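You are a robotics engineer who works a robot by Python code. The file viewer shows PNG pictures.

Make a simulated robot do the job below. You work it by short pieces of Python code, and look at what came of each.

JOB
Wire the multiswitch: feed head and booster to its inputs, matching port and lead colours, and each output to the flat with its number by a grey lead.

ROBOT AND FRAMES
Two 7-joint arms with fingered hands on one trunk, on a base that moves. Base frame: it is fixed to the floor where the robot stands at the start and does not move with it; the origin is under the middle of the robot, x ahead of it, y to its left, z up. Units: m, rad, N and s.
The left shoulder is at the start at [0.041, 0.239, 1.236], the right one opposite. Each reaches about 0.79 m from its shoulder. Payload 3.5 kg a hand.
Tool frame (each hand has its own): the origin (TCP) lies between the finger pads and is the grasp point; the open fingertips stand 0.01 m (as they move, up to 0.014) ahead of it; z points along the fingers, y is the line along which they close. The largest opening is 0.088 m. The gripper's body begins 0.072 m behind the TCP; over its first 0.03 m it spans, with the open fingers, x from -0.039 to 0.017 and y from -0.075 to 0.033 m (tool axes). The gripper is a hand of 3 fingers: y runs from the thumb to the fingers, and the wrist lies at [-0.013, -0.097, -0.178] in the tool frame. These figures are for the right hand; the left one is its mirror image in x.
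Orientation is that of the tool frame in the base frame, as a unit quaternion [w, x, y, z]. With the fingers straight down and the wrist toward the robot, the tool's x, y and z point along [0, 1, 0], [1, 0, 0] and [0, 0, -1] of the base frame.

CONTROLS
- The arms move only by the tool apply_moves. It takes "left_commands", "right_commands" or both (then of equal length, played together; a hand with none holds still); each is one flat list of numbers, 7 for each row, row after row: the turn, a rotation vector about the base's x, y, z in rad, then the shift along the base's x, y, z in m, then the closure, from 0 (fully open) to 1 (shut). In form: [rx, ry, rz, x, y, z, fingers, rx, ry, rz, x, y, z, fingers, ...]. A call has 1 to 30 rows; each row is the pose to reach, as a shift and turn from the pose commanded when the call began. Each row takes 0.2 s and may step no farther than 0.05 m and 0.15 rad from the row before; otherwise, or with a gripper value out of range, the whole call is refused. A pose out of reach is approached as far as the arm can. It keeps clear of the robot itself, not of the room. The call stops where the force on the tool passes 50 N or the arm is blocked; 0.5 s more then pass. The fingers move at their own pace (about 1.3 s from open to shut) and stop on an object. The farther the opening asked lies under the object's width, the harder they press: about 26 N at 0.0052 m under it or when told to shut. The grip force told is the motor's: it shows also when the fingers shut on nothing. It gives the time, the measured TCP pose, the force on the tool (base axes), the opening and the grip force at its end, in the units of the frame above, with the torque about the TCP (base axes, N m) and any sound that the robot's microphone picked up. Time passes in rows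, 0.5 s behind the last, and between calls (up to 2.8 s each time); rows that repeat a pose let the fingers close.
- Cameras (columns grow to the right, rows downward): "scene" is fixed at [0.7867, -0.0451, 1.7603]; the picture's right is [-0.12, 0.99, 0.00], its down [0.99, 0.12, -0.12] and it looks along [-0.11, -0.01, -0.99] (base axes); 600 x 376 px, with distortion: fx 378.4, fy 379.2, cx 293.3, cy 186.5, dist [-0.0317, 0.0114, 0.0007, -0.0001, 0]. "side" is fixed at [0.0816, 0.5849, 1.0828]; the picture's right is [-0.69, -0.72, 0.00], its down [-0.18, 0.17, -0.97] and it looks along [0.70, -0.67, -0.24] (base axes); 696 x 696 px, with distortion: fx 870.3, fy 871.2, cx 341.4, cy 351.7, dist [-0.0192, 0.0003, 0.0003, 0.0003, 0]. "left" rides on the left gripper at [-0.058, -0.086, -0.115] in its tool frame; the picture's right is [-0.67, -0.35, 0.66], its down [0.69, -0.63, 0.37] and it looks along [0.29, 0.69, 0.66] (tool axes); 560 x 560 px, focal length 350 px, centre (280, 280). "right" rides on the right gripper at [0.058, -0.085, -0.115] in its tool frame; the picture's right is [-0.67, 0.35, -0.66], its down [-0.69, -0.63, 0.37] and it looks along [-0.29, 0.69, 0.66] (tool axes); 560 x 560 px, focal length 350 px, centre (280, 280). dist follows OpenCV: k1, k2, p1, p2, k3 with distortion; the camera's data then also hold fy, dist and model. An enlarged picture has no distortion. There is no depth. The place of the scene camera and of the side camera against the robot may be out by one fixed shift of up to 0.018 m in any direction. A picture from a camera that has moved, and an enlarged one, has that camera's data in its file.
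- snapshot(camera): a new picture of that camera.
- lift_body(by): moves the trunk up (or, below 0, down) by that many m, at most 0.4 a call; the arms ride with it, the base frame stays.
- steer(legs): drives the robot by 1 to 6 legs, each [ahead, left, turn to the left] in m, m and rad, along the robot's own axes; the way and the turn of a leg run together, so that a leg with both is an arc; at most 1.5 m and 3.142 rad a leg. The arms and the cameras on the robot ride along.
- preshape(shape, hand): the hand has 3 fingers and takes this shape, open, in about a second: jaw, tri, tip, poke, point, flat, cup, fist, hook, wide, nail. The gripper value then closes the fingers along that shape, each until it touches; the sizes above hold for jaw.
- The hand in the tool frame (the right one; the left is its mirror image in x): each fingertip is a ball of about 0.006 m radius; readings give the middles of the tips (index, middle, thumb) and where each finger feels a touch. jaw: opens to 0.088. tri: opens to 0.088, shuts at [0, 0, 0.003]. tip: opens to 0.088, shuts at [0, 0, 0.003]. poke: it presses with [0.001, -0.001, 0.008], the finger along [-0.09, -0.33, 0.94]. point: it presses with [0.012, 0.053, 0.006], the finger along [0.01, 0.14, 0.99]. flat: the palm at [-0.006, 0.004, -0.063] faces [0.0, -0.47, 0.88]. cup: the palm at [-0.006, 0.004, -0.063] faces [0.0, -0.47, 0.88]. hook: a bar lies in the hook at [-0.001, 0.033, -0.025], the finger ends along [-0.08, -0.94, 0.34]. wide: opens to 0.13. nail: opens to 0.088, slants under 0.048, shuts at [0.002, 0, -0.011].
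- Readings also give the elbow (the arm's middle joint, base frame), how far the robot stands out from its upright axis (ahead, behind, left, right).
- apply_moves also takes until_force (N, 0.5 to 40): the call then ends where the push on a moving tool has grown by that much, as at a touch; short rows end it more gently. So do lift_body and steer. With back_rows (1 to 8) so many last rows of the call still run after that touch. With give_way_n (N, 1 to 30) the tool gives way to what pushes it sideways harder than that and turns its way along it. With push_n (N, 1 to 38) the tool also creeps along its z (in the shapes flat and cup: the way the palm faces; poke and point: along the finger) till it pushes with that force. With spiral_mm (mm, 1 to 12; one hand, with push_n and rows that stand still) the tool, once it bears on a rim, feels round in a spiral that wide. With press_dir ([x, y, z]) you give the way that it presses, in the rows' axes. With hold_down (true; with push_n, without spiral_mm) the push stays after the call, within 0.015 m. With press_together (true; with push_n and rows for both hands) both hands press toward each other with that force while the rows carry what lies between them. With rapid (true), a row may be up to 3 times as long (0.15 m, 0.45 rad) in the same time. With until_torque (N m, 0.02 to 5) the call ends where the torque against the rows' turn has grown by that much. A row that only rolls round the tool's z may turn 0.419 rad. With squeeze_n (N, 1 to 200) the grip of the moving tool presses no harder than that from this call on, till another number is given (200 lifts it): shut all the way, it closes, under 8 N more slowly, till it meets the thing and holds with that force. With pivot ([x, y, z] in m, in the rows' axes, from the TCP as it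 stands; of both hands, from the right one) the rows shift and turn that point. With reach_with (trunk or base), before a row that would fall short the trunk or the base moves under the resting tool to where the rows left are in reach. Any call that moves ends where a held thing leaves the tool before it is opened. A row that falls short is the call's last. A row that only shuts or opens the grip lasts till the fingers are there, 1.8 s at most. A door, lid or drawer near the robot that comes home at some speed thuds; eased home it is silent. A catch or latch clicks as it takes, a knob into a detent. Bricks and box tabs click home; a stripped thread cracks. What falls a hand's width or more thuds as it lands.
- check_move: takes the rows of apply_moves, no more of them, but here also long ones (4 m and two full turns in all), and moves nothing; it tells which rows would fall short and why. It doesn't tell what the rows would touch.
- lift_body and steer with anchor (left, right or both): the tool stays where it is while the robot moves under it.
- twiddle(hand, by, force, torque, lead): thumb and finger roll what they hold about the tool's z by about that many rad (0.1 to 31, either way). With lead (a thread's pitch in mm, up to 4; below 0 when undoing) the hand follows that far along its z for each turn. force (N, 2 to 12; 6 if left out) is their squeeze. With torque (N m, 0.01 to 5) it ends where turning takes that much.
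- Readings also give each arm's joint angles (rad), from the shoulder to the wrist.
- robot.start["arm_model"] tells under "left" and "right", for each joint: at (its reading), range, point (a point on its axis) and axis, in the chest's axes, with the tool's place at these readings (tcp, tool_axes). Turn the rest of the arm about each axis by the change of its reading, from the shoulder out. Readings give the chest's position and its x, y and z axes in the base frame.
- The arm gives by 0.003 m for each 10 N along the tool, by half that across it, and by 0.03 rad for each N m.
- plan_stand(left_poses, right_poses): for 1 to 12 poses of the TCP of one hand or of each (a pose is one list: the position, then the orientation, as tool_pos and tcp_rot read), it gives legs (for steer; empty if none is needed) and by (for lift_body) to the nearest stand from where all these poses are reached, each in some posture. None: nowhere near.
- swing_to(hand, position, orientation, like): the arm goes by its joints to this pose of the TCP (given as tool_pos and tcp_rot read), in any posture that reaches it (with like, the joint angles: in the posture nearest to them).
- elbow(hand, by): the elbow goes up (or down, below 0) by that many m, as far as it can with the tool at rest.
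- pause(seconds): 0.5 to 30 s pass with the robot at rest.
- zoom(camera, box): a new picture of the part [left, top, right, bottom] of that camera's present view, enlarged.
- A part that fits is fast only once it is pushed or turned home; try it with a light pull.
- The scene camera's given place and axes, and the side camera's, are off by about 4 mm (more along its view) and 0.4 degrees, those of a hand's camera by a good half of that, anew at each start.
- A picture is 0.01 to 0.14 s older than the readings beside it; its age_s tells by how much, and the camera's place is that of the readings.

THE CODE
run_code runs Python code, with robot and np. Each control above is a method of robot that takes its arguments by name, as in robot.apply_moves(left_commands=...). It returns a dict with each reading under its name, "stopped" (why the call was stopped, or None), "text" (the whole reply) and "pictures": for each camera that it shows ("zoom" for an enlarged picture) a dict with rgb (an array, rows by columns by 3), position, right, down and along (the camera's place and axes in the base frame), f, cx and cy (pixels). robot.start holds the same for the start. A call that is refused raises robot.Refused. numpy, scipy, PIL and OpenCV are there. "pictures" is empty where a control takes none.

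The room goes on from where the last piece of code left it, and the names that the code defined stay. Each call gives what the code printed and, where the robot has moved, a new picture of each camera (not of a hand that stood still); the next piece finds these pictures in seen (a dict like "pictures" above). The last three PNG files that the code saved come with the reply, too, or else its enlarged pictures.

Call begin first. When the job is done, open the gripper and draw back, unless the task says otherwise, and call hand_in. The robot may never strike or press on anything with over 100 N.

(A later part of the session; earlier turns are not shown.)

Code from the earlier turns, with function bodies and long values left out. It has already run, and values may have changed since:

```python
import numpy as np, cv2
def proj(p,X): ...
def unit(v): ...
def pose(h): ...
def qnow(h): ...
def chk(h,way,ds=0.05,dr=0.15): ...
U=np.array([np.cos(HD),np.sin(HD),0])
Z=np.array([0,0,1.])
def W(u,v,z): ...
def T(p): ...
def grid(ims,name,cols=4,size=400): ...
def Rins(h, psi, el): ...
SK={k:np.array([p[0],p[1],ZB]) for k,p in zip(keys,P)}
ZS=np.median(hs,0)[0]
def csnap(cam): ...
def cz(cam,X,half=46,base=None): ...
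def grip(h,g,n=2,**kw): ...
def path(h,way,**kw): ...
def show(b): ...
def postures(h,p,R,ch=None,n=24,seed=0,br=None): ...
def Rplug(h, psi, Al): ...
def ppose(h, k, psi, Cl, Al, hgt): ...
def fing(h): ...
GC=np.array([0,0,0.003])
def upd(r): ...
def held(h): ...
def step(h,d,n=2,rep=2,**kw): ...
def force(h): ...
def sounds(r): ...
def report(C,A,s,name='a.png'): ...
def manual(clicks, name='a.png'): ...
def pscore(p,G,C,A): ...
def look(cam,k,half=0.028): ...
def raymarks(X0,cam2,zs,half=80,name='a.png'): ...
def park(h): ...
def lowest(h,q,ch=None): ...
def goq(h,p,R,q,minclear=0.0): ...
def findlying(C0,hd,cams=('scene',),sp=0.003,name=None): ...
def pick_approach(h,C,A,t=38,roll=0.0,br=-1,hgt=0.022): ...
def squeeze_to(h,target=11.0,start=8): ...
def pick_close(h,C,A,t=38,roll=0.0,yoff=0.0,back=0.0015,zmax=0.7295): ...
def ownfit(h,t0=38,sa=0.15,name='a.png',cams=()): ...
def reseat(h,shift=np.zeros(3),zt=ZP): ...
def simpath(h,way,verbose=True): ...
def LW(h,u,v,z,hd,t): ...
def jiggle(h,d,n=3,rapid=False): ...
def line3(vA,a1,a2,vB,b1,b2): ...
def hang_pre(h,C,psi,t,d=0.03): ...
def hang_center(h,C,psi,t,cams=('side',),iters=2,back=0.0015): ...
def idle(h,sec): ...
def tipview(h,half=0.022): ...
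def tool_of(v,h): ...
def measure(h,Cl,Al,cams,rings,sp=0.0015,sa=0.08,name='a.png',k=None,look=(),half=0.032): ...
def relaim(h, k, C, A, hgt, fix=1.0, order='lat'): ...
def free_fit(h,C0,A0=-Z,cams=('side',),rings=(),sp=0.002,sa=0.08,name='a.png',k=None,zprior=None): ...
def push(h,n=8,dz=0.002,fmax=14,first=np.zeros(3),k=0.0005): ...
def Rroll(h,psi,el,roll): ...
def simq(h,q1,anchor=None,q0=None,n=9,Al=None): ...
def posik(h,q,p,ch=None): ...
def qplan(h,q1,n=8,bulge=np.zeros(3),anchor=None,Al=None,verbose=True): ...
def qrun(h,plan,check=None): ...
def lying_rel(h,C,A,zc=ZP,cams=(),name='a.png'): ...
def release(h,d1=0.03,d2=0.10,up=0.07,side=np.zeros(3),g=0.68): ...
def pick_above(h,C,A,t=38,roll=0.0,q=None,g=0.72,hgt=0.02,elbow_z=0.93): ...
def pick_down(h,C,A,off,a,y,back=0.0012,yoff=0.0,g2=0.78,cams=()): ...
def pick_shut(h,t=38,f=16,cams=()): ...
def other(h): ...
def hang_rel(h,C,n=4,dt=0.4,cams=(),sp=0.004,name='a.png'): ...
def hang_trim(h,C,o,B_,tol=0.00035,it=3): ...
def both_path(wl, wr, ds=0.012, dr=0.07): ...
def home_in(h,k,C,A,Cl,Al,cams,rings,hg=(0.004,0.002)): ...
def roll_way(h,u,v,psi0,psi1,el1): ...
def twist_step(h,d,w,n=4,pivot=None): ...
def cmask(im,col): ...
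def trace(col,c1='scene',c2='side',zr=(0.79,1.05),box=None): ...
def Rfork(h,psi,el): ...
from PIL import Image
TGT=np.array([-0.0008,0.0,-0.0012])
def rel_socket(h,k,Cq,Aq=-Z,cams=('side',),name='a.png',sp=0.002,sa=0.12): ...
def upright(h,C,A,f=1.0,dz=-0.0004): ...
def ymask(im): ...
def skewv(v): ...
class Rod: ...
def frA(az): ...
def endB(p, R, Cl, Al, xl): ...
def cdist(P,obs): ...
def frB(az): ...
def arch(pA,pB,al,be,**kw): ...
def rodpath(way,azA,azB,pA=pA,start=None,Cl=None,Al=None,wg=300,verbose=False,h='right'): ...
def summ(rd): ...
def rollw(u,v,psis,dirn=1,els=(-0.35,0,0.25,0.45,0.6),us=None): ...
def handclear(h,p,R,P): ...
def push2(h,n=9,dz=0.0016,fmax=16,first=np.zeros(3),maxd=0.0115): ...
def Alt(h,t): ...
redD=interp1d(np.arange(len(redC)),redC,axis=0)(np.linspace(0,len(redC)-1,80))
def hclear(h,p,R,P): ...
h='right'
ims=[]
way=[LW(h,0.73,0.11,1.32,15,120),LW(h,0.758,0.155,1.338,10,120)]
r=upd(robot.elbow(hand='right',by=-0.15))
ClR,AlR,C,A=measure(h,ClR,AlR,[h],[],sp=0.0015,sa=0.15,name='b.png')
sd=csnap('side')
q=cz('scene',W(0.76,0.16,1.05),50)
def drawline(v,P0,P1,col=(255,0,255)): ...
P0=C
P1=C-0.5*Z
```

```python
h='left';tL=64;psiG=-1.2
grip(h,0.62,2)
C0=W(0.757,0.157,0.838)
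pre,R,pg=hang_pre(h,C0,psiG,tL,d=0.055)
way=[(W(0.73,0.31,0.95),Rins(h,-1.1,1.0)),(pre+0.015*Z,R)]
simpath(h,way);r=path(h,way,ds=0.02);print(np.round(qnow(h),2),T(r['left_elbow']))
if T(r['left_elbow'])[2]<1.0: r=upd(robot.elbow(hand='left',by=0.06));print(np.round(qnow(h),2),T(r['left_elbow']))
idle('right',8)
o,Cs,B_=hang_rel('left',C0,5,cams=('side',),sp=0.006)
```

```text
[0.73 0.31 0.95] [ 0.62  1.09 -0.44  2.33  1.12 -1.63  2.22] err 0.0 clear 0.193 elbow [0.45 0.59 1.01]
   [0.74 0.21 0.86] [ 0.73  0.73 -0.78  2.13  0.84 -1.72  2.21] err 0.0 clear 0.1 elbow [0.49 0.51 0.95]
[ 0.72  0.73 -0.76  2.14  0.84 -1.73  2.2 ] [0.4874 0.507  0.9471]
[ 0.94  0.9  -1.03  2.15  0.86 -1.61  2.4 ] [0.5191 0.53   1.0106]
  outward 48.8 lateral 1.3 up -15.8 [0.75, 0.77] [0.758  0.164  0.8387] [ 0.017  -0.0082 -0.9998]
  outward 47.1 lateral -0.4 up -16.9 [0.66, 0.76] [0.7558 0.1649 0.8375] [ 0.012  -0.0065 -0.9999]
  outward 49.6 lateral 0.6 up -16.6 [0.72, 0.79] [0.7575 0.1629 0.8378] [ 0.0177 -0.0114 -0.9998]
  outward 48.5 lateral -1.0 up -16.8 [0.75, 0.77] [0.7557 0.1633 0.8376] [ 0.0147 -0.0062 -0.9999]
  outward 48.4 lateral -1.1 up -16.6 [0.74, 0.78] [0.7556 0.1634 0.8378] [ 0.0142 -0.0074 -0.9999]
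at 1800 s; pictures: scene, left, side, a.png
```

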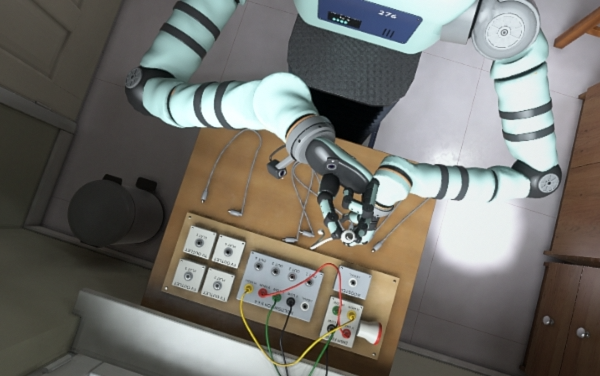

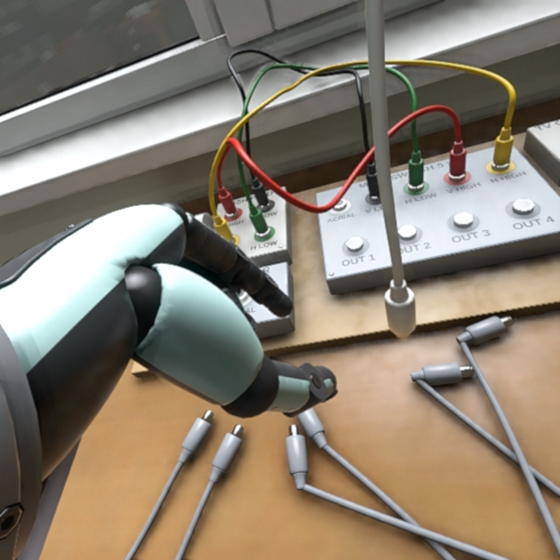

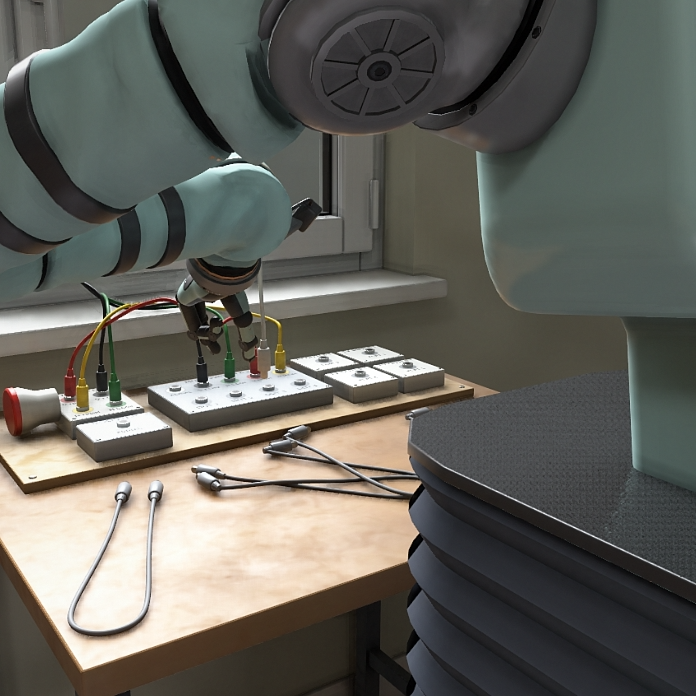

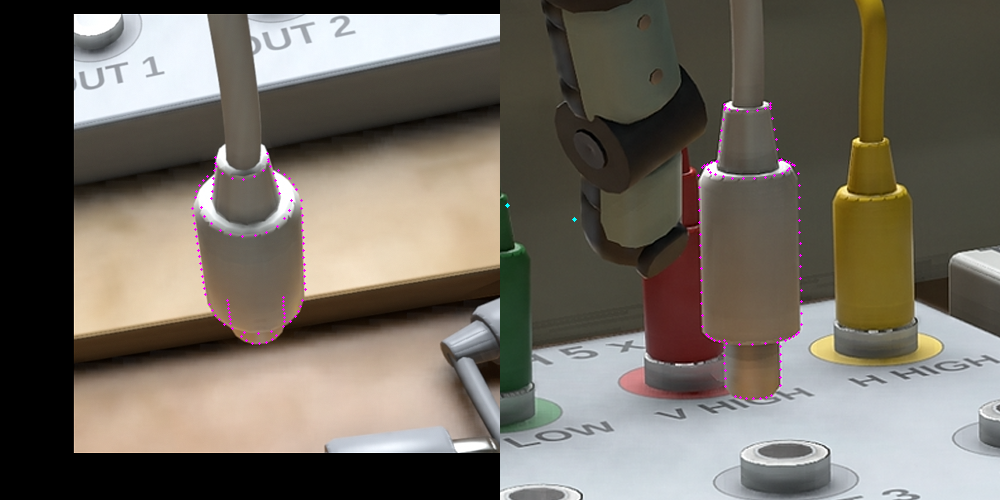

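```python
def outw(h,Cl,Al):
    n=np.cross(np.cross(Al,[0,0,1.]),Al);n=unit(n);return (Cl-GC)@n*1000,(Cl-GC)@Al*1000
def grab_hanging(h,C,psi,t):
    global TGT
    pre,R,pg=hang_pre(h,C,psi,t,d=0.02)
    path(h,[(pre,R),(pg,R)],ds=0.007);idle(other(h),2.4)
    o,Cs,B_=hang_rel(h,C,2,sp=0.002)
    o,B_=hang_trim(h,C,o,B_,tol=0.0004)
    r=grip(h,1.0,8,squeeze_n=5);fing(h);held(h)
    return ownfit(h,t)
C=Cs.mean(0);print(TGT)
ClL,AlL,C,A=grab_hanging('left',C,psiG,tL)
```

```text
[-0.0008  0.     -0.0012]
  outward 0.5 lateral 2.3 up -2.2 [0.65] [0.7574 0.1635 0.8375] [ 0.0098  0.0065 -0.9999]
  outward 0.5 lateral 2.4 up -2.3 [0.66] [0.7574 0.1635 0.8374] [ 0.0087  0.0058 -0.9999]
  outward 0.1 lateral -1.2 up -1.4 [0.6] [0.757  0.1636 0.8372] [ 0.0126  0.0048 -0.9999]
  outward 0.2 lateral -1.2 up -1.4 [0.61] [0.757  0.1635 0.8372] [ 0.0125  0.0037 -0.9999]
  outward -0.9 lateral -0.6 up 0.7 [0.63] [0.7574 0.1632 0.8373] [ 0.0131  0.002  -0.9999]
  outward -0.9 lateral -0.6 up 0.7 [0.63] [0.7574 0.1633 0.8373] [ 0.0136  0.0026 -0.9999]
  outward -1.0 lateral 0.7 up -1.3 [0.64] [0.7577 0.1627 0.8377] [ 0.008   0.0024 -1.    ]
  outward -1.0 lateral 0.7 up -1.3 [0.63] [0.7577 0.1626 0.8377] [ 0.0079  0.003  -1.    ]
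  t 1816.5 w 0.0061 f 4.7 tips [[-0.0014, 0.0088, 0.0041], [0.0003, -0.0127, 0.0029]] touch [[-0.0006, 0.0055, 0.0037], None, [-0.0008, -0.0089, 0.0024]] F [0.05, 0.1, -0.01]
  Cl [ 0.0016 -0.0014  0.005 ] Al [ 0.4742 -0.0264  0.88  ] tilt 61.7 axis [-0.0451  0.0277 -0.9986] [0.79]
  rel. to GC: outward -0.4 mm, toward pin 2.5 mm
at 1817 s; pictures: scene, left, side, a.png
```

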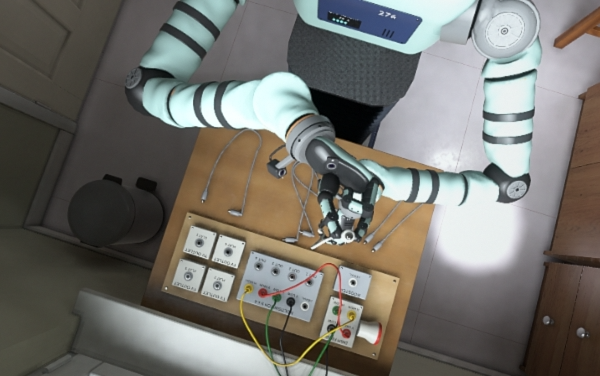

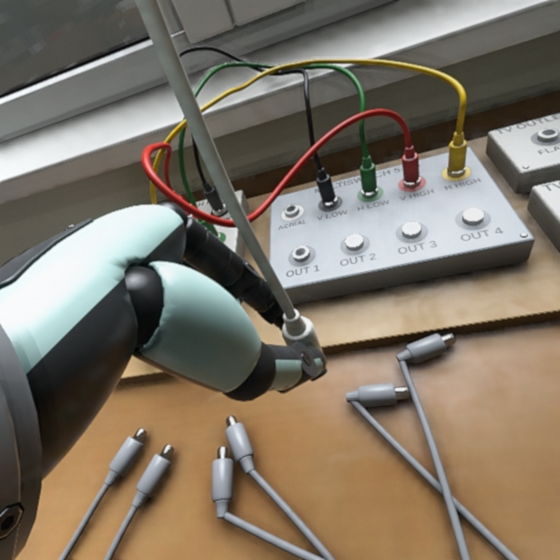

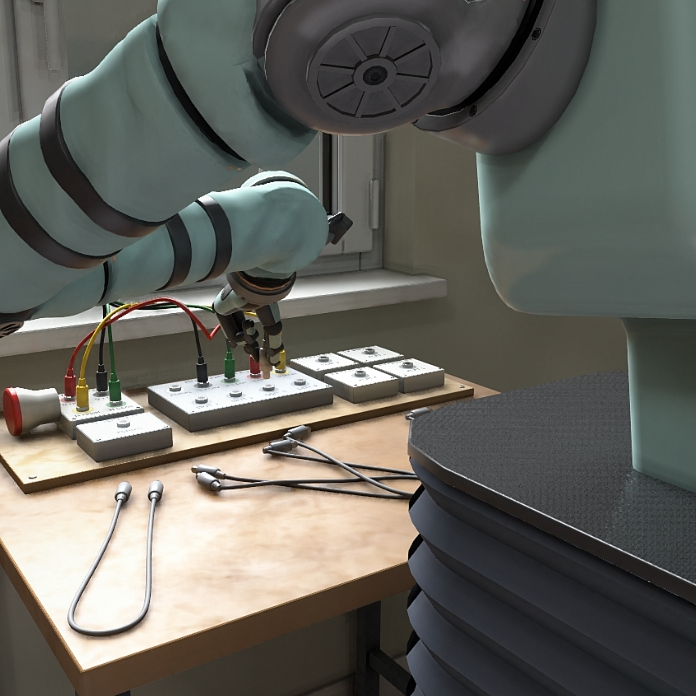

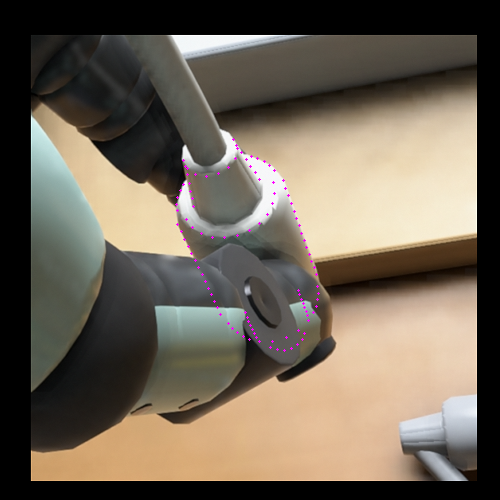

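```python
h='left';k='Mwht'
r=grip(h,1.0,3,squeeze_n=13);fing(h);held(h)
ClL,AlL,C,A=measure(h,ClL,AlL,[h],[],sp=0.001,sa=0.08)
oo=outw(h,ClL,AlL)
psi=-0.85
pD,RD=ppose(h,k,psi,ClL,AlL,0.02);R0=pose(h)[1]
wl=[(W(0.76,0.165,0.91),R0),(W(0.85,0.18,0.945),Rplug(h,-1.0,AlL)),(pD+0.13*Z,RD),(pD+0.05*Z,RD),(pD,RD)]
wr=[LW('right',0.765,0.16,1.37,10,120),LW('right',0.84,0.17,1.40,10,119),LW('right',0.91,0.17,1.385,10,118),LW('right',0.92,0.17,1.315,10,117),LW('right',0.92,0.17,1.265,10,117)]
simpath('left',wl);simpath('right',wr)
print([round(np.linalg.norm(a_[0]-b_[0]),3) for a_,b_ in zip(wl,wr)],[hclear(h,*w,redD).min() for w in wl])
if -1.7<oo[0]<1.2:
    r=both_path(wl[:4],wr[:4]);held('left');held('right');print(np.round(force('left'),1),np.round(force('right'),1))
```

```text
t 1817.2 w 0.0039 f 13.1 tips [[-0.001, 0.0079, 0.0048], [0.0013, -0.0119, 0.0031]] touch [[0.0004, 0.0043, 0.0036], None, [0.0012, -0.0084, 0.0035]] F [-0.13, 0.03, 0.05]
  Cl [ 0.0021 -0.0013  0.0053] Al [ 0.4852 -0.0196  0.8742] tilt 61.0 axis [-0.0435  0.0418 -0.9982] [0.76]
  rel. to GC: outward -0.8 mm, toward pin 3.0 mm
   [0.76 0.16 0.91] [ 1.1   0.76 -0.98  2.06  1.06 -1.79  2.45] err 0.0 clear 0.153 elbow [0.56 0.49 1.02]
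   [0.85 0.18 0.94] [ 1.21  0.7  -0.93  1.77  1.05 -1.75  2.45] err 0.0 clear 0.138 elbow [0.59 0.46 1.04]
   [0.95 0.18 0.94] [ 1.35  0.51 -0.95  1.21  0.94 -1.52  2.28] err 0.0 clear 0.13 elbow [0.61 0.4  1.06]
   [0.95 0.18 0.86] [ 1.27  0.44 -1.03  1.1   0.79 -1.33  2.28] err 0.0 clear 0.05 elbow [0.6  0.38 1.03]
   [0.95 0.18 0.81] [ 1.23  0.38 -1.08  0.97  0.69 -1.18  2.28] err 0.0 clear 0.0 elbow [0.6  0.37 1.01]
   [0.76 0.16 1.37] [ 1.55  0.67 -0.68  1.98  0.37 -0.8  -0.47] err 0.0 clear 0.339 elbow [ 0.62 -0.21  1.14]
   [0.84 0.17 1.4 ] [ 1.69  0.65 -0.75  1.62  0.39 -0.52 -0.57] err 0.0 clear 0.376 elbow [ 0.62 -0.19  1.18]
   [0.91 0.17 1.38] [ 1.73  0.59 -0.83  1.31  0.35 -0.24 -0.66] err 0.0 clear 0.382 elbow [ 0.62 -0.17  1.19]
   [0.92 0.17 1.32] [ 1.55  0.53 -0.75  1.37  0.21 -0.22 -0.7 ] err 0.0 clear 0.322 elbow [ 0.62 -0.17  1.13]
   [0.92 0.17 1.26] [ 1.41  0.47 -0.7   1.41  0.11 -0.19 -0.74] err 0.0 clear 0.277 elbow [ 0.62 -0.17  1.08]
[np.float64(0.46), np.float64(0.455), np.float64(0.45), np.float64(0.459), np.float64(0.459)] [np.float64(0.064), np.float64(0.063), np.float64(0.091), np.float64(0.032), np.float64(0.0)]
[-0.6  0.6 -0.7] [-0.1 -0.3  0. ]
at 1825 s; pictures: scene, right, left, side, a.png
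```

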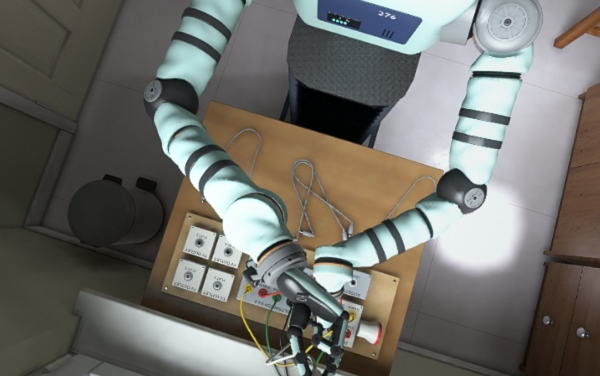

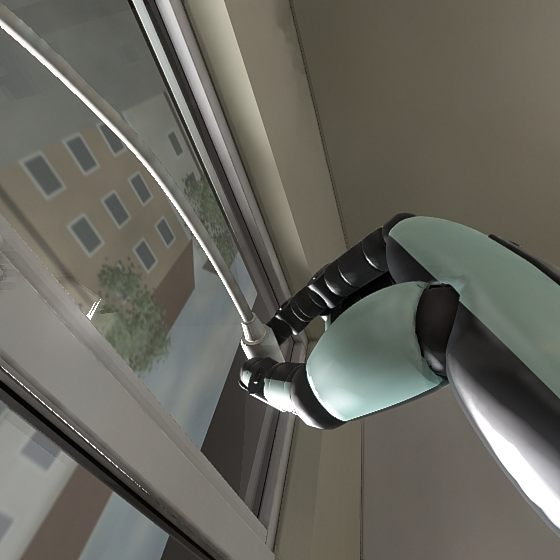

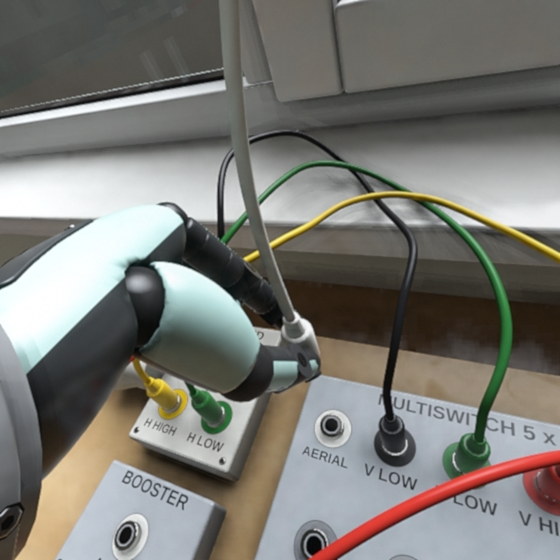

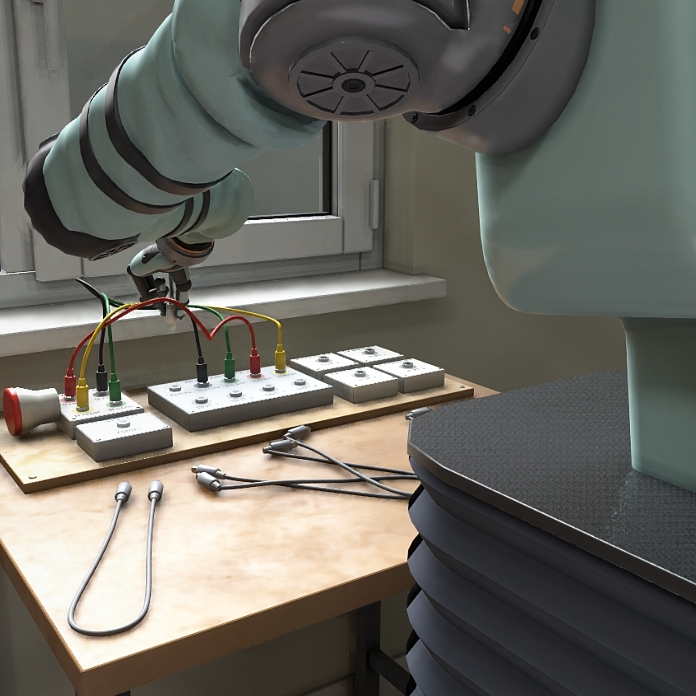

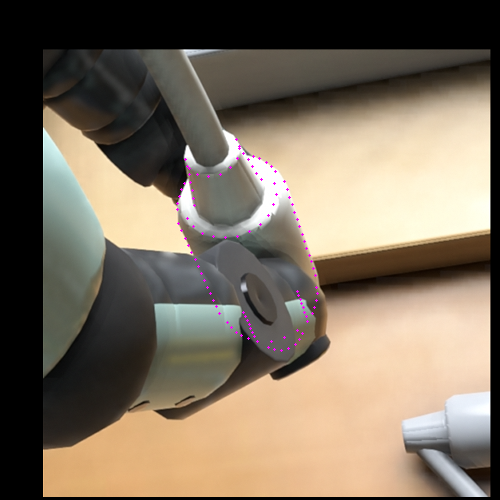

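```python
fing('left')
r=both_path(wl[4:],wr[4:],ds=0.008);fing('left');held('right');upd(robot.pause(seconds=0.5))
ClL,AlL,C,A=measure('left',ClL,AlL,['left','side'],[k,'O1'],k=k)
```

```text
t 1824.7 w 0.004 f 12.5 tips [[-0.001, 0.0079, 0.0048], [0.0024, -0.0125, 0.0017]] touch [[-0.0001, 0.0045, 0.0035], None, [0.0016, -0.0087, 0.0033]] F [-0.5, 0.7, -0.7]
  t 1826.9 w 0.0043 f 13.0 tips [[-0.0013, 0.007, 0.004], [-0.0016, -0.0132, 0.003]] touch [[-0.0007, 0.0051, 0.0042], None, [-0.0005, -0.0089, 0.0026]] F [-0.2, -0.9, -0.2]
  left shift [ 1.  -0.4  0.3] ['Mwht']
  Cl [ 0.0002 -0.0022  0.0047] Al [ 0.4497 -0.0619  0.891 ] tilt 63.2 axis [-0.0033 -0.0556 -0.9984] [0.67, 0.63]
  tip - socket (mm) [ 1.1 -2.5 21.8]
  rel. to GC: outward 0.6 mm, toward pin 1.7 mm
at 1827 s; pictures: scene, right, left, side, a.png
```

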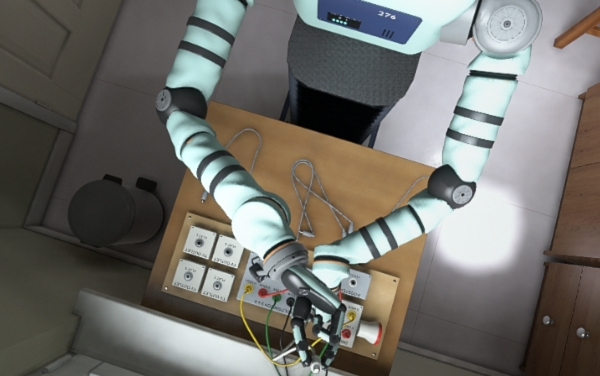

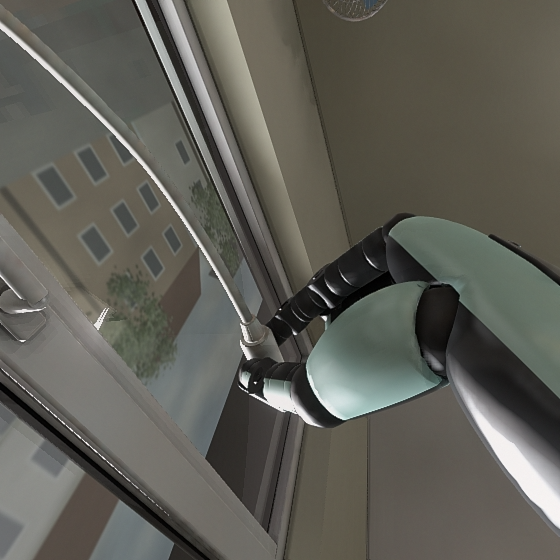

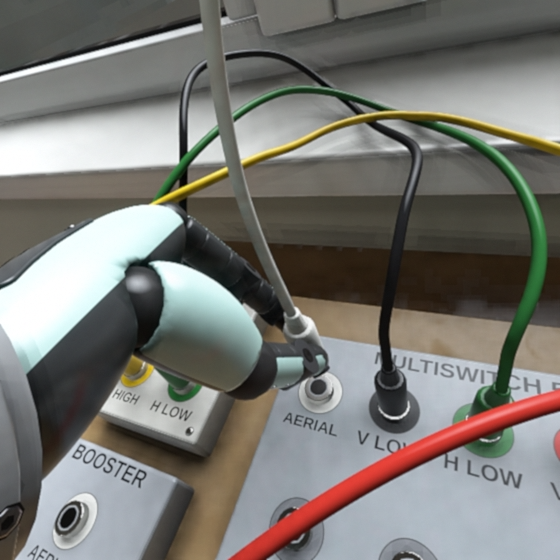

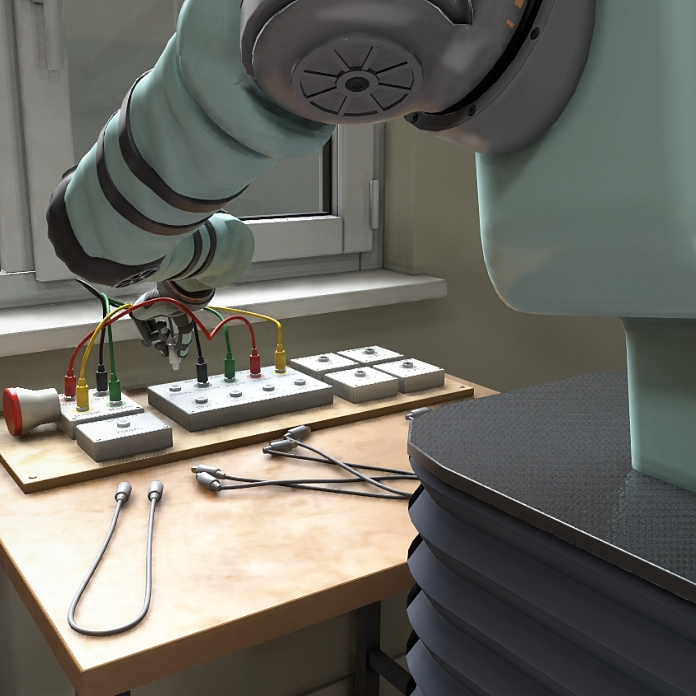

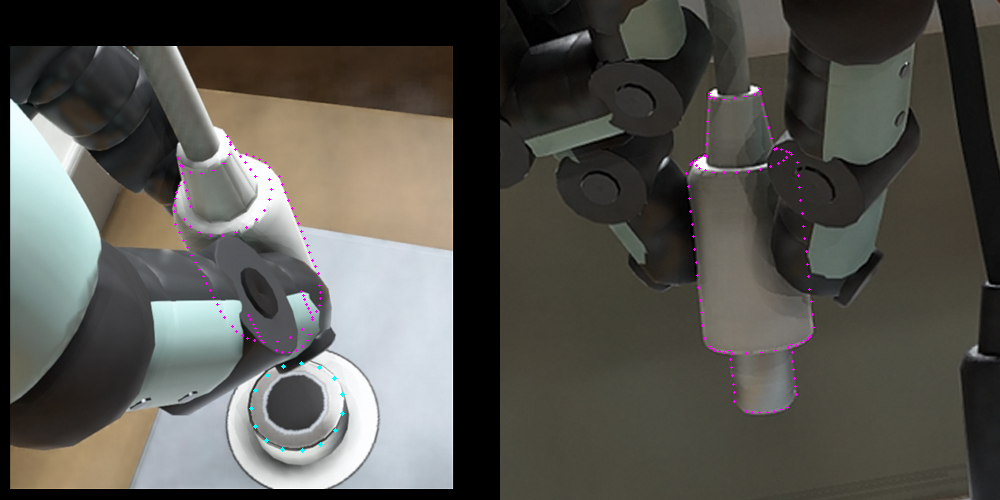

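```python
h='left'
ClL,AlL,C,A=home_in(h,k,C,A,ClL,AlL,['left','side'],[k,'O1'],hg=(0.005,0.0015))
fing(h)
```

```text
moved [ -1.1   1.1 -16.6] F [-0.1 -0.5  0.1] None
  left shift [ 0.4 -1.3 -0.4] ['O1']
  Cl [ 0.001  -0.0023  0.0039] Al [ 0.4678 -0.0076  0.8838] tilt 62.1 axis [ 0.0234  0.0502 -0.9985] [0.67, 0.65]
  tip - socket (mm) [-0.9  2.8  5.1]
  rel. to GC: outward -0.4 mm, toward pin 1.3 mm
  moved [ 1.3 -2.  -3.7] F [-0.   0.2  0. ] None
  left shift [0. 0. 0.] []
  Cl [ 0.0008 -0.0024  0.0047] Al [ 0.4599 -0.0389  0.8871] tilt 62.6 axis [-0.0037 -0.0061 -1.    ] [0.67, 0.63]
  tip - socket (mm) [ 0.2 -1.1  0.9]
  rel. to GC: outward 0.1 mm, toward pin 1.9 mm
  t 1831.0 w 0.0042 f 13.2 tips [[-0.0002, 0.0069, 0.0041], [-0.0004, -0.0123, 0.0028]] touch [[-0.0011, 0.005, 0.0041], None, [0.0001, -0.0092, 0.0033]] F [0.13, -0.04, 0.19]
at 1831 s; pictures: scene, left, side, a.png
```

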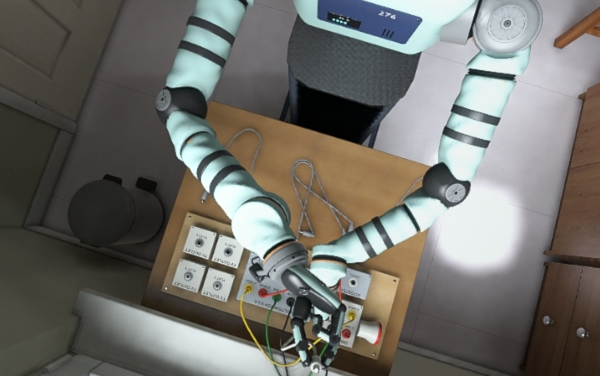

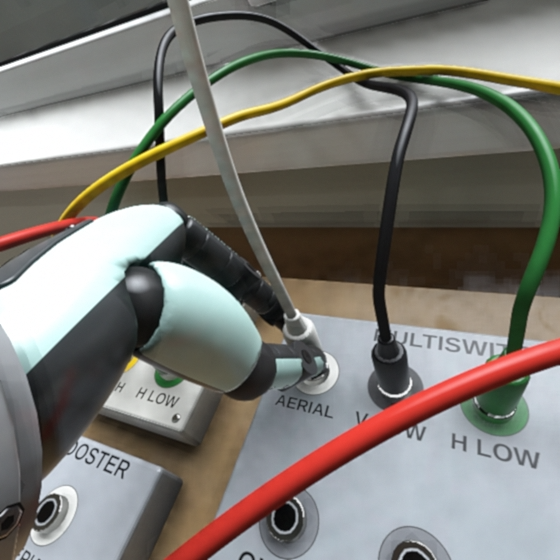

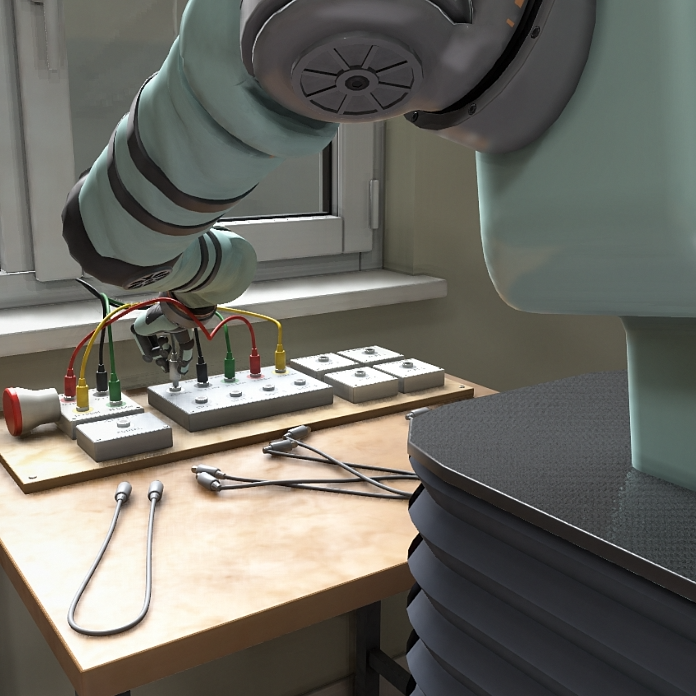

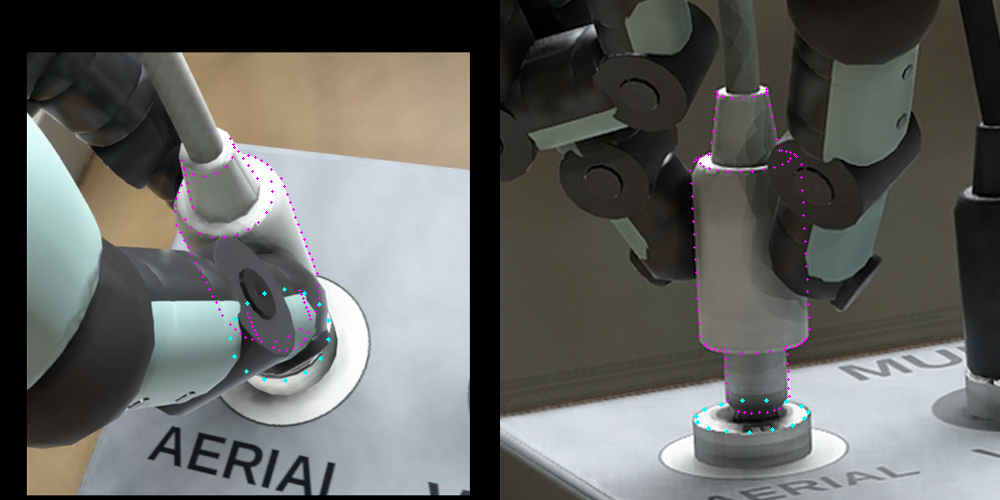

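```python
e=np.r_[SK[k][:2],0]-(C+0.021*A)*[1,1,0]
step(h,0.8*e-0.002*Z);print(np.round(force(h),1))
ok=push2(h,10);print(ok)
grid([look('side',k),look('left',k)],'a.png',2,500)
```

```text
[-0.8 -0.6  0.6]
  0 dz -0.7 F [-0.5 -0.7  1.9] w 0.0042 f 13.4 [] 
  1 dz -0.8 F [ 0.5 -0.1  3. ] w 0.0042 f 12.7 [] 
  2 dz -1.6 F [0.3 0.3 5.2] w 0.0042 f 12.8 [] 
  3 dz -4.3 F [-0.4  0.1  8.2] w 0.0043 f 13.5 [] 
  4 dz -4.6 F [0.  0.3 9. ] w 0.0043 f 13.1 [] 
  5 dz -6.4 F [ 0.3  0.9 10.9] w 0.0044 f 12.6 [] 
  6 dz -8.1 F [ 0.5 -0.1  8.9] w 0.0048 f 13.7 ['heard: snap'] 
True
at 1838 s; pictures: scene, left, side, a.png
```

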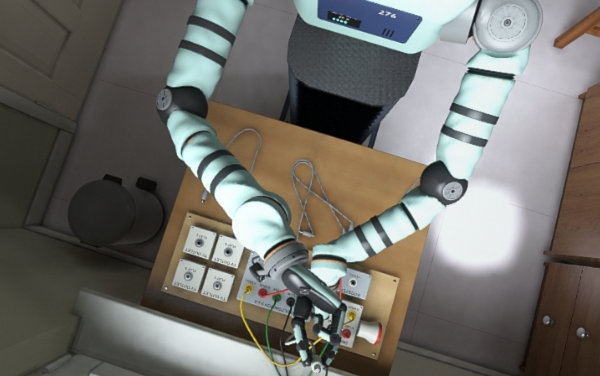

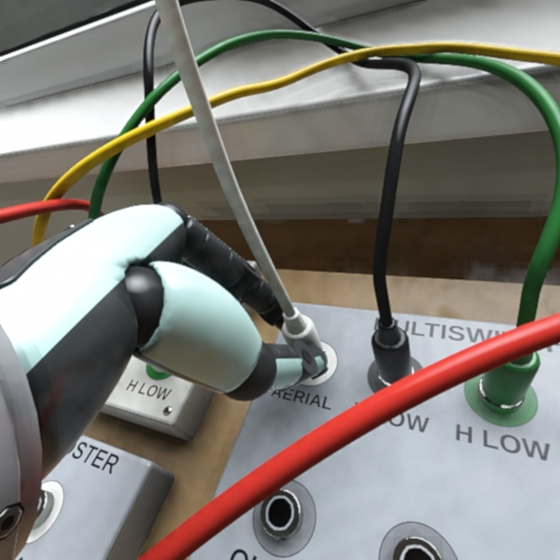

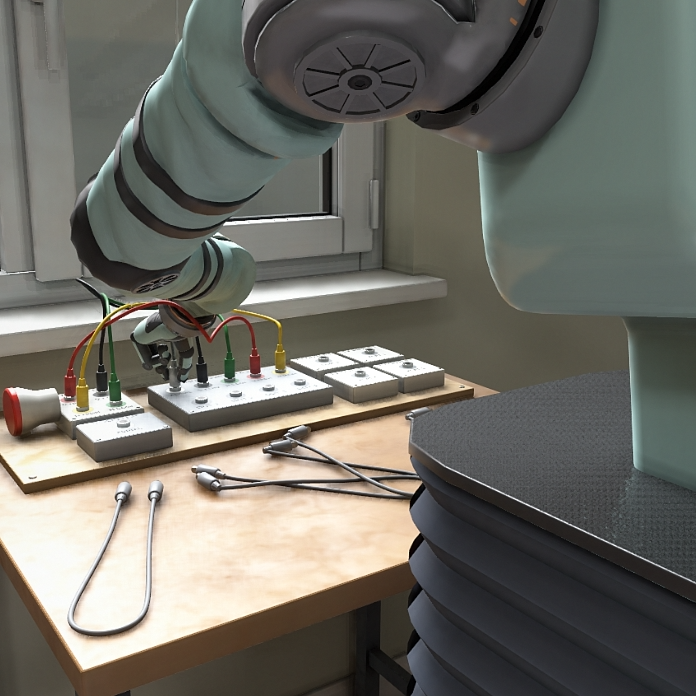

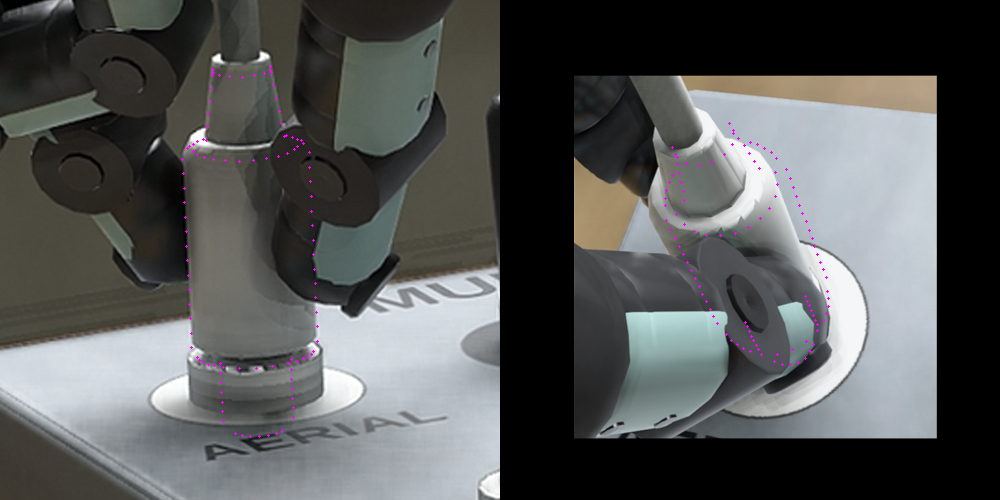

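```python
for i in range(2):
    r=step(h,-0.0015*Z);print(np.round(force(h),1),sounds(r))
    if force(h)[2]>11: break
im1=look('side',k)
step(h,0.004*Z,rep=1);grip(h,0.72,4);fing(h)
p,R=pose(h)
r=path(h,[(p-0.03*R[:,2]+0.004*Z,R),(p-0.07*R[:,2]+0.03*Z,R),(p-0.10*R[:,2]+0.09*Z,R)],ds=0.01,until_force=3);print(np.round(force(h),1),r['stopped'])
grid([im1,look('side',k)],'a.png',2,500)
```

```text
[0.3 0.1 8.1] []
[ 0.4 -0.7  8.6] []
  t 1842.8 w 0.0257 f 0.0 tips [[-0.0006, 0.0173, 0.0029], [0.0002, -0.0187, 0.0025]] touch None F [0.47, 0.14, 0.7]
[-0.3  0.3  0.1] None
at 1851 s; pictures: scene, left, side, a.png
```

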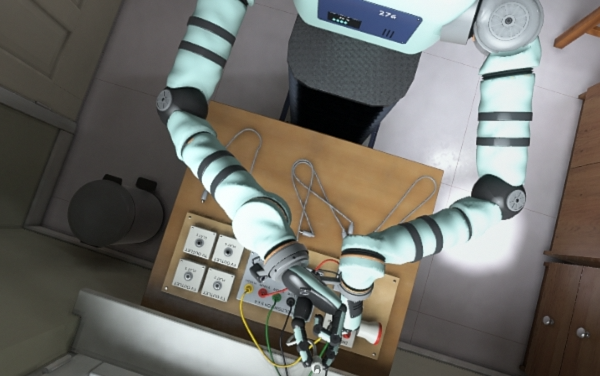

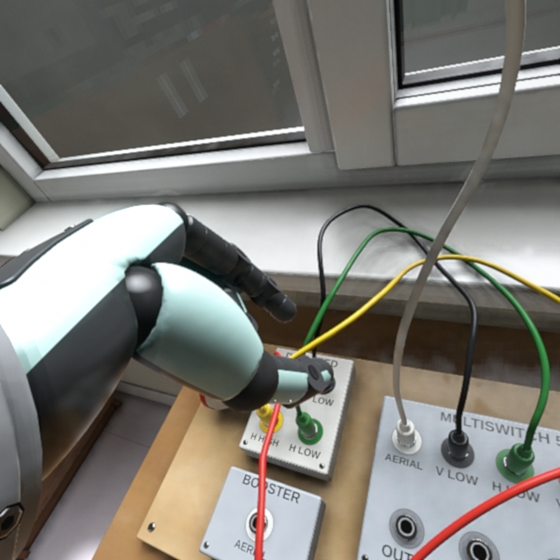

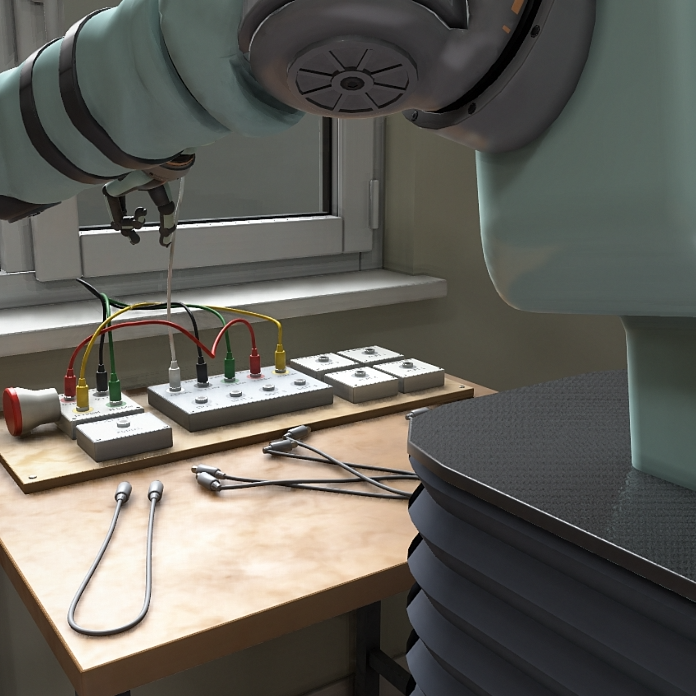

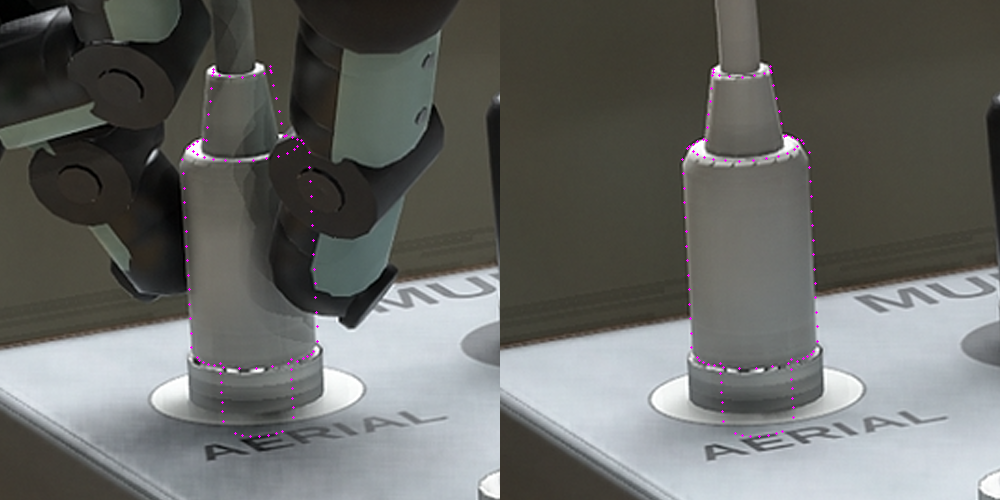

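```python
h='left'
way=[(W(0.85,0.36,1.0),Rins(h,-1.0,0.9)),(W(0.80,0.46,1.05),Rins(h,-1.1,0.75))]
simpath(h,way);r=path(h,way,ds=0.025)
redP=trace('red','left','side')
sd=csnap('side');lf=csnap('left');im=lf['rgb'].copy()
```

```text
[0.85 0.36 1.  ] [ 0.95  1.22 -0.64  1.9   1.18 -1.25  2.07] err 0.0 clear 0.193 elbow [0.49 0.59 1.09]
   [0.8  0.46 1.05] [ 0.58  1.66 -0.39  1.9   1.59 -0.66  1.53] err 0.0001 clear 0.293 elbow [0.38 0.64 1.17]
off by 0.0053 0.01
[0.968 0.312 0.791] 28 u range [0.963 0.977]
[0.981 0.298 0.811] 126 u range [0.97 0.99]
[0.969 0.285 0.831] 85 u range [0.941 0.981]
[0.914 0.26  0.856] 186 u range [0.872 0.952]
[0.851 0.241 0.868] 147 u range [0.836 0.876]
at 1854 s; pictures: scene, left, side
```

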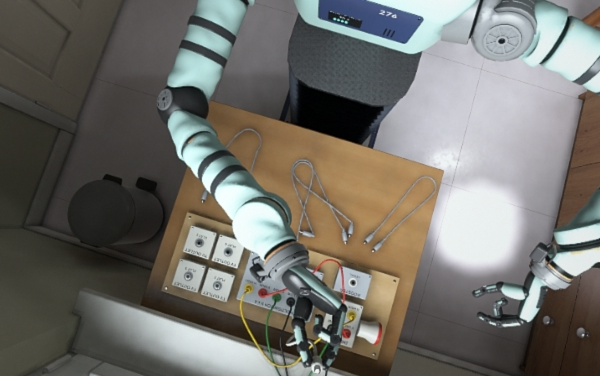

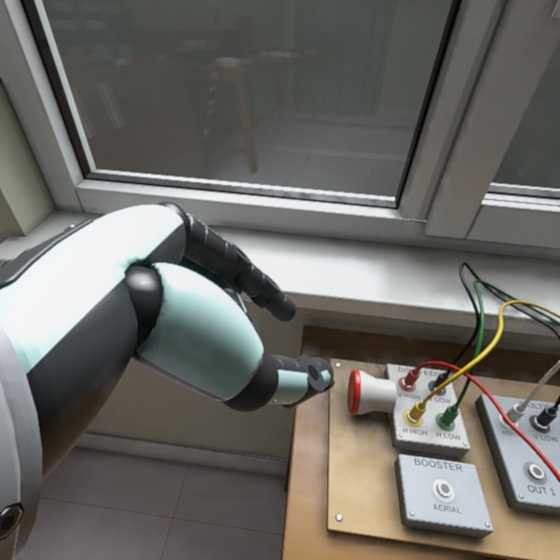

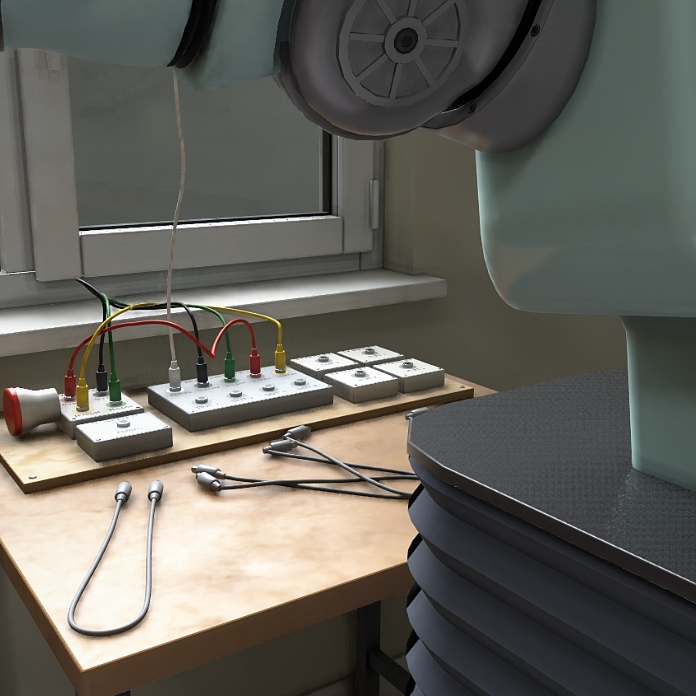

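```python
h='right';k='Bwht';print(np.round(qnow(h),2),T(pose(h)[0]));fing(h)
ClR,AlR,C,A=measure(h,ClR,AlR,[h],[],sp=0.001,sa=0.1)
pAw=np.r_[T(SK['Mwht'])[:2],ZS+0.033]
def rollway(pts,psis,dirn,els=(-0.4,-0.05,0.2,0.4,0.51),h='right'):
    rolls=np.array([np.pi,2.4,1.5,0.6,0])*-dirn*(1 if h=='right' else -1)
    return [(W(*p),Rroll(h,ps,e,r_)) for p,ps,e,r_ in zip(pts,psis,els,rolls)]
pB,RB=ppose(h,k,1.25,ClR,AlR,0.008)
tail=[(pB-0.05*U+0.03*Z,RB),(pB,RB),(pB-0.017*Z,RB)]
pts=[(0.89,0.16,1.21),(0.87,0.15,1.16),(0.85,0.16,1.10),(0.83,0.19,1.03),(0.81,0.24,0.95)]
for dirn,psis in((-1,(0.15,0.15,0.35,0.75,1.15)),(-1,(0.1,0.0,0.2,0.6,1.1)),(1,(0.2,0.3,0.6,0.9,1.2))):
    w=rollway(pts,psis,dirn)+tail;print(dirn,psis);simpath(h,w);print(chk(h,w)['text'][:150])
    rd,out=rodpath(w,-8,-28,pA=pAw);print(summ(rd),[float(hclear(h,p,R,P[:-3]).min()) for (p,R),P in zip(w,out)])
```

```text
[ 1.41  0.47 -0.7   1.41  0.1  -0.2  -0.73] [0.9213 0.1725 1.2628]
  t 1853.5 w 0.0099 f 6.3 tips [[0.0008, 0.0101, 0.0037], [0.001, -0.0101, 0.0014]] touch [[0.0007, 0.0071, 0.0028], None, [0.0007, -0.0057, 0.0025]] F [0.2, -1.4, 0.3]
  Cl [0.0004 0.0001 0.0022] Al [-0.8803 -0.0271  0.4737] tilt 28.3 axis [ 0.0325 -0.0177  0.9993] [0.56]
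  rel. to GC: outward -0.5 mm, toward pin -0.7 mm
-1 (0.15, 0.15, 0.35, 0.75, 1.15)
   [0.89 0.16 1.21] [ 1.24  0.48 -0.68  1.62  0.1  -0.34 -0.71] err 0.0 clear 0.232 elbow [ 0.6  -0.18  1.04]
   [0.87 0.15 1.16] [ 1.81  0.78 -1.28  1.73  1.01 -0.91 -0.86] err 0.0 clear 0.353 elbow [ 0.61 -0.21  1.21]
   [0.85 0.16 1.1 ] [ 2.08  0.61 -1.59  1.58  1.63 -1.26 -1.61] err 0.0 clear 0.293 elbow [ 0.6  -0.14  1.27]
   [0.83 0.19 1.03] [ 2.08  0.47 -1.78  1.66  1.34 -1.37 -2.24] err 0.0002 clear 0.223 elbow [ 0.61 -0.1   1.26]
   [0.81 0.24 0.95] [ 1.96  0.37 -1.99  1.66  0.56 -1.13 -2.55] err 0.0 clear 0.143 elbow [ 0.62 -0.09  1.21]
   [0.81 0.28 0.82] [ 1.65  0.1  -2.08  1.23  0.22 -0.99 -2.48] err 0.0 clear 0.013 elbow [ 0.61 -0.04  1.09]
   [0.86 0.28 0.79] [ 1.55 -0.03 -2.15  0.82  0.06 -0.7  -2.46] err 0.0001 clear -0.017 elbow [ 0.59 -0.02  1.05]
   [0.86 0.28 0.77] [ 1.49 -0.07 -2.16  0.72  0.   -0.66 -2.44] err 0.0 clear -0.034 elbow [ 0.58 -0.01  1.03]
right hand would fall short: row 5 (row 5: the arm would meet the robot's body; short by 0.025 m and 1.449 rad; another posture of the arm reaches the
q1 [0.94 0.2  0.91] mid [0.91 0.24 1.01] q3 [0.87 0.27 0.91] u[0.86 0.95] E 20 [0.052, 0.052, 0.049, 0.047, 0.041, 0.043, 0.043, 0.044]
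-1 (0.1, 0.0, 0.2, 0.6, 1.1)
   [0.89 0.16 1.21] [ 1.22  0.45 -0.65  1.63  0.07 -0.42 -0.71] err 0.0 clear 0.224 elbow [ 0.6  -0.18  1.03]
   [0.87 0.15 1.16] [ 1.67  0.64 -1.07  1.71  0.98 -1.27 -0.77] err 0.0 clear 0.353 elbow [ 0.62 -0.19  1.17]
   [0.85 0.16 1.1 ] [ 1.91  0.52 -1.33  1.52  1.59 -1.64 -1.41] err 0.0 clear 0.293 elbow [ 0.62 -0.13  1.22]
   [0.83 0.19 1.03] [ 1.9   0.41 -1.54  1.59  1.4  -1.75 -2.14] err 0.0 clear 0.223 elbow [ 0.62 -0.1   1.21]
   [0.81 0.24 0.95] [ 1.82  0.4  -1.82  1.66  0.6  -1.25 -2.7 ] err 0.0 clear 0.143 elbow [ 0.63 -0.11  1.17]
   [0.81 0.28 0.82] [ 1.57  0.14 -1.95  1.23  0.17 -0.98 -2.62] err 0.0 clear 0.013 elbow [ 0.61 -0.06  1.07]
   [0.86 0.28 0.79] [ 1.49  0.01 -2.01  0.83  0.   -0.69 -2.59] err 0.0001 clear -0.017 elbow [ 0.59 -0.03  1.04]
   [0.86 0.28 0.77] [ 1.44 -0.04 -2.02  0.72 -0.06 -0.64 -2.56] err 0.0 clear -0.034 elbow [ 0.58 -0.02  1.02]
every row is in reach
right fingertips at the last pose, as now bent (base frame): [[0.904, 0.122, 0.774], [0.869, 0.083, 0.792], [0.885, 0.131, 0.774
q1 [0.94 0.2  0.91] mid [0.91 0.24 1.01] q3 [0.87 0.27 0.91] u[0.86 0.95] E 20 [0.052, 0.052, 0.049, 0.048, 0.042, 0.043, 0.043, 0.044]
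1 (0.2, 0.3, 0.6, 0.9, 1.2)
   [0.89 0.16 1.21] [ 1.26  0.52 -0.7   1.6   0.12 -0.26 -0.71] err 0.0 clear 0.24 elbow [ 0.6  -0.19  1.05]
   [0.87 0.15 1.16] [ 0.97  0.3  -0.45  1.67  0.28 -0.17 -0.46] err 0.0 clear 0.148 elbow [ 0.56 -0.16  0.95]
   [0.85 0.16 1.1 ] [ 0.7  -0.12 -0.21  1.71  0.47 -0.26 -0.17] err 0.0 clear 0.083 elbow [ 0.47 -0.06  0.89]
   [0.83 0.19 1.03] [ 0.58 -0.37 -0.21  1.77 -0.01 -0.76  1.  ] err 0.0 clear 0.168 elbow [ 0.43 -0.    0.89]
   [0.81 0.24 0.95] [ 0.63 -0.37 -0.26  1.63  0.12 -1.15  1.54] err 0.0 clear 0.143 elbow [0.44 0.   0.89]
   [0.81 0.28 0.82] [ 0.59 -0.32 -0.37  1.21 -0.13 -0.58  1.57] err 0.0 clear 0.013 elbow [ 0.43 -0.01  0.88]
   [0.86 0.28 0.79] [ 0.82 -0.3  -0.25  0.81 -0.23 -0.33  1.61] err 0.0 clear -0.017 elbow [ 0.48 -0.    0.92]
   [0.86 0.28 0.77] [ 0.85 -0.32 -0.2   0.71 -0.33 -0.23  1.63] err 0.0002 clear -0.034 elbow [0.49 0.   0.92]
every row is in reach
right fingertips at the last pose, as now bent (base frame): [[0.904, 0.122, 0.774], [0.869, 0.083, 0.792], [0.885, 0.131, 0.774
q1 [0.89 0.2  0.88] mid [0.81 0.15 0.9 ] q3 [0.87 0.22 0.89] u[0.81 0.95] E 43 [0.052, 0.054, 0.048, 0.039, 0.012, -0.001, 0.023, 0.035]
at 1854 s; pictures: scene, side, a.png
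```

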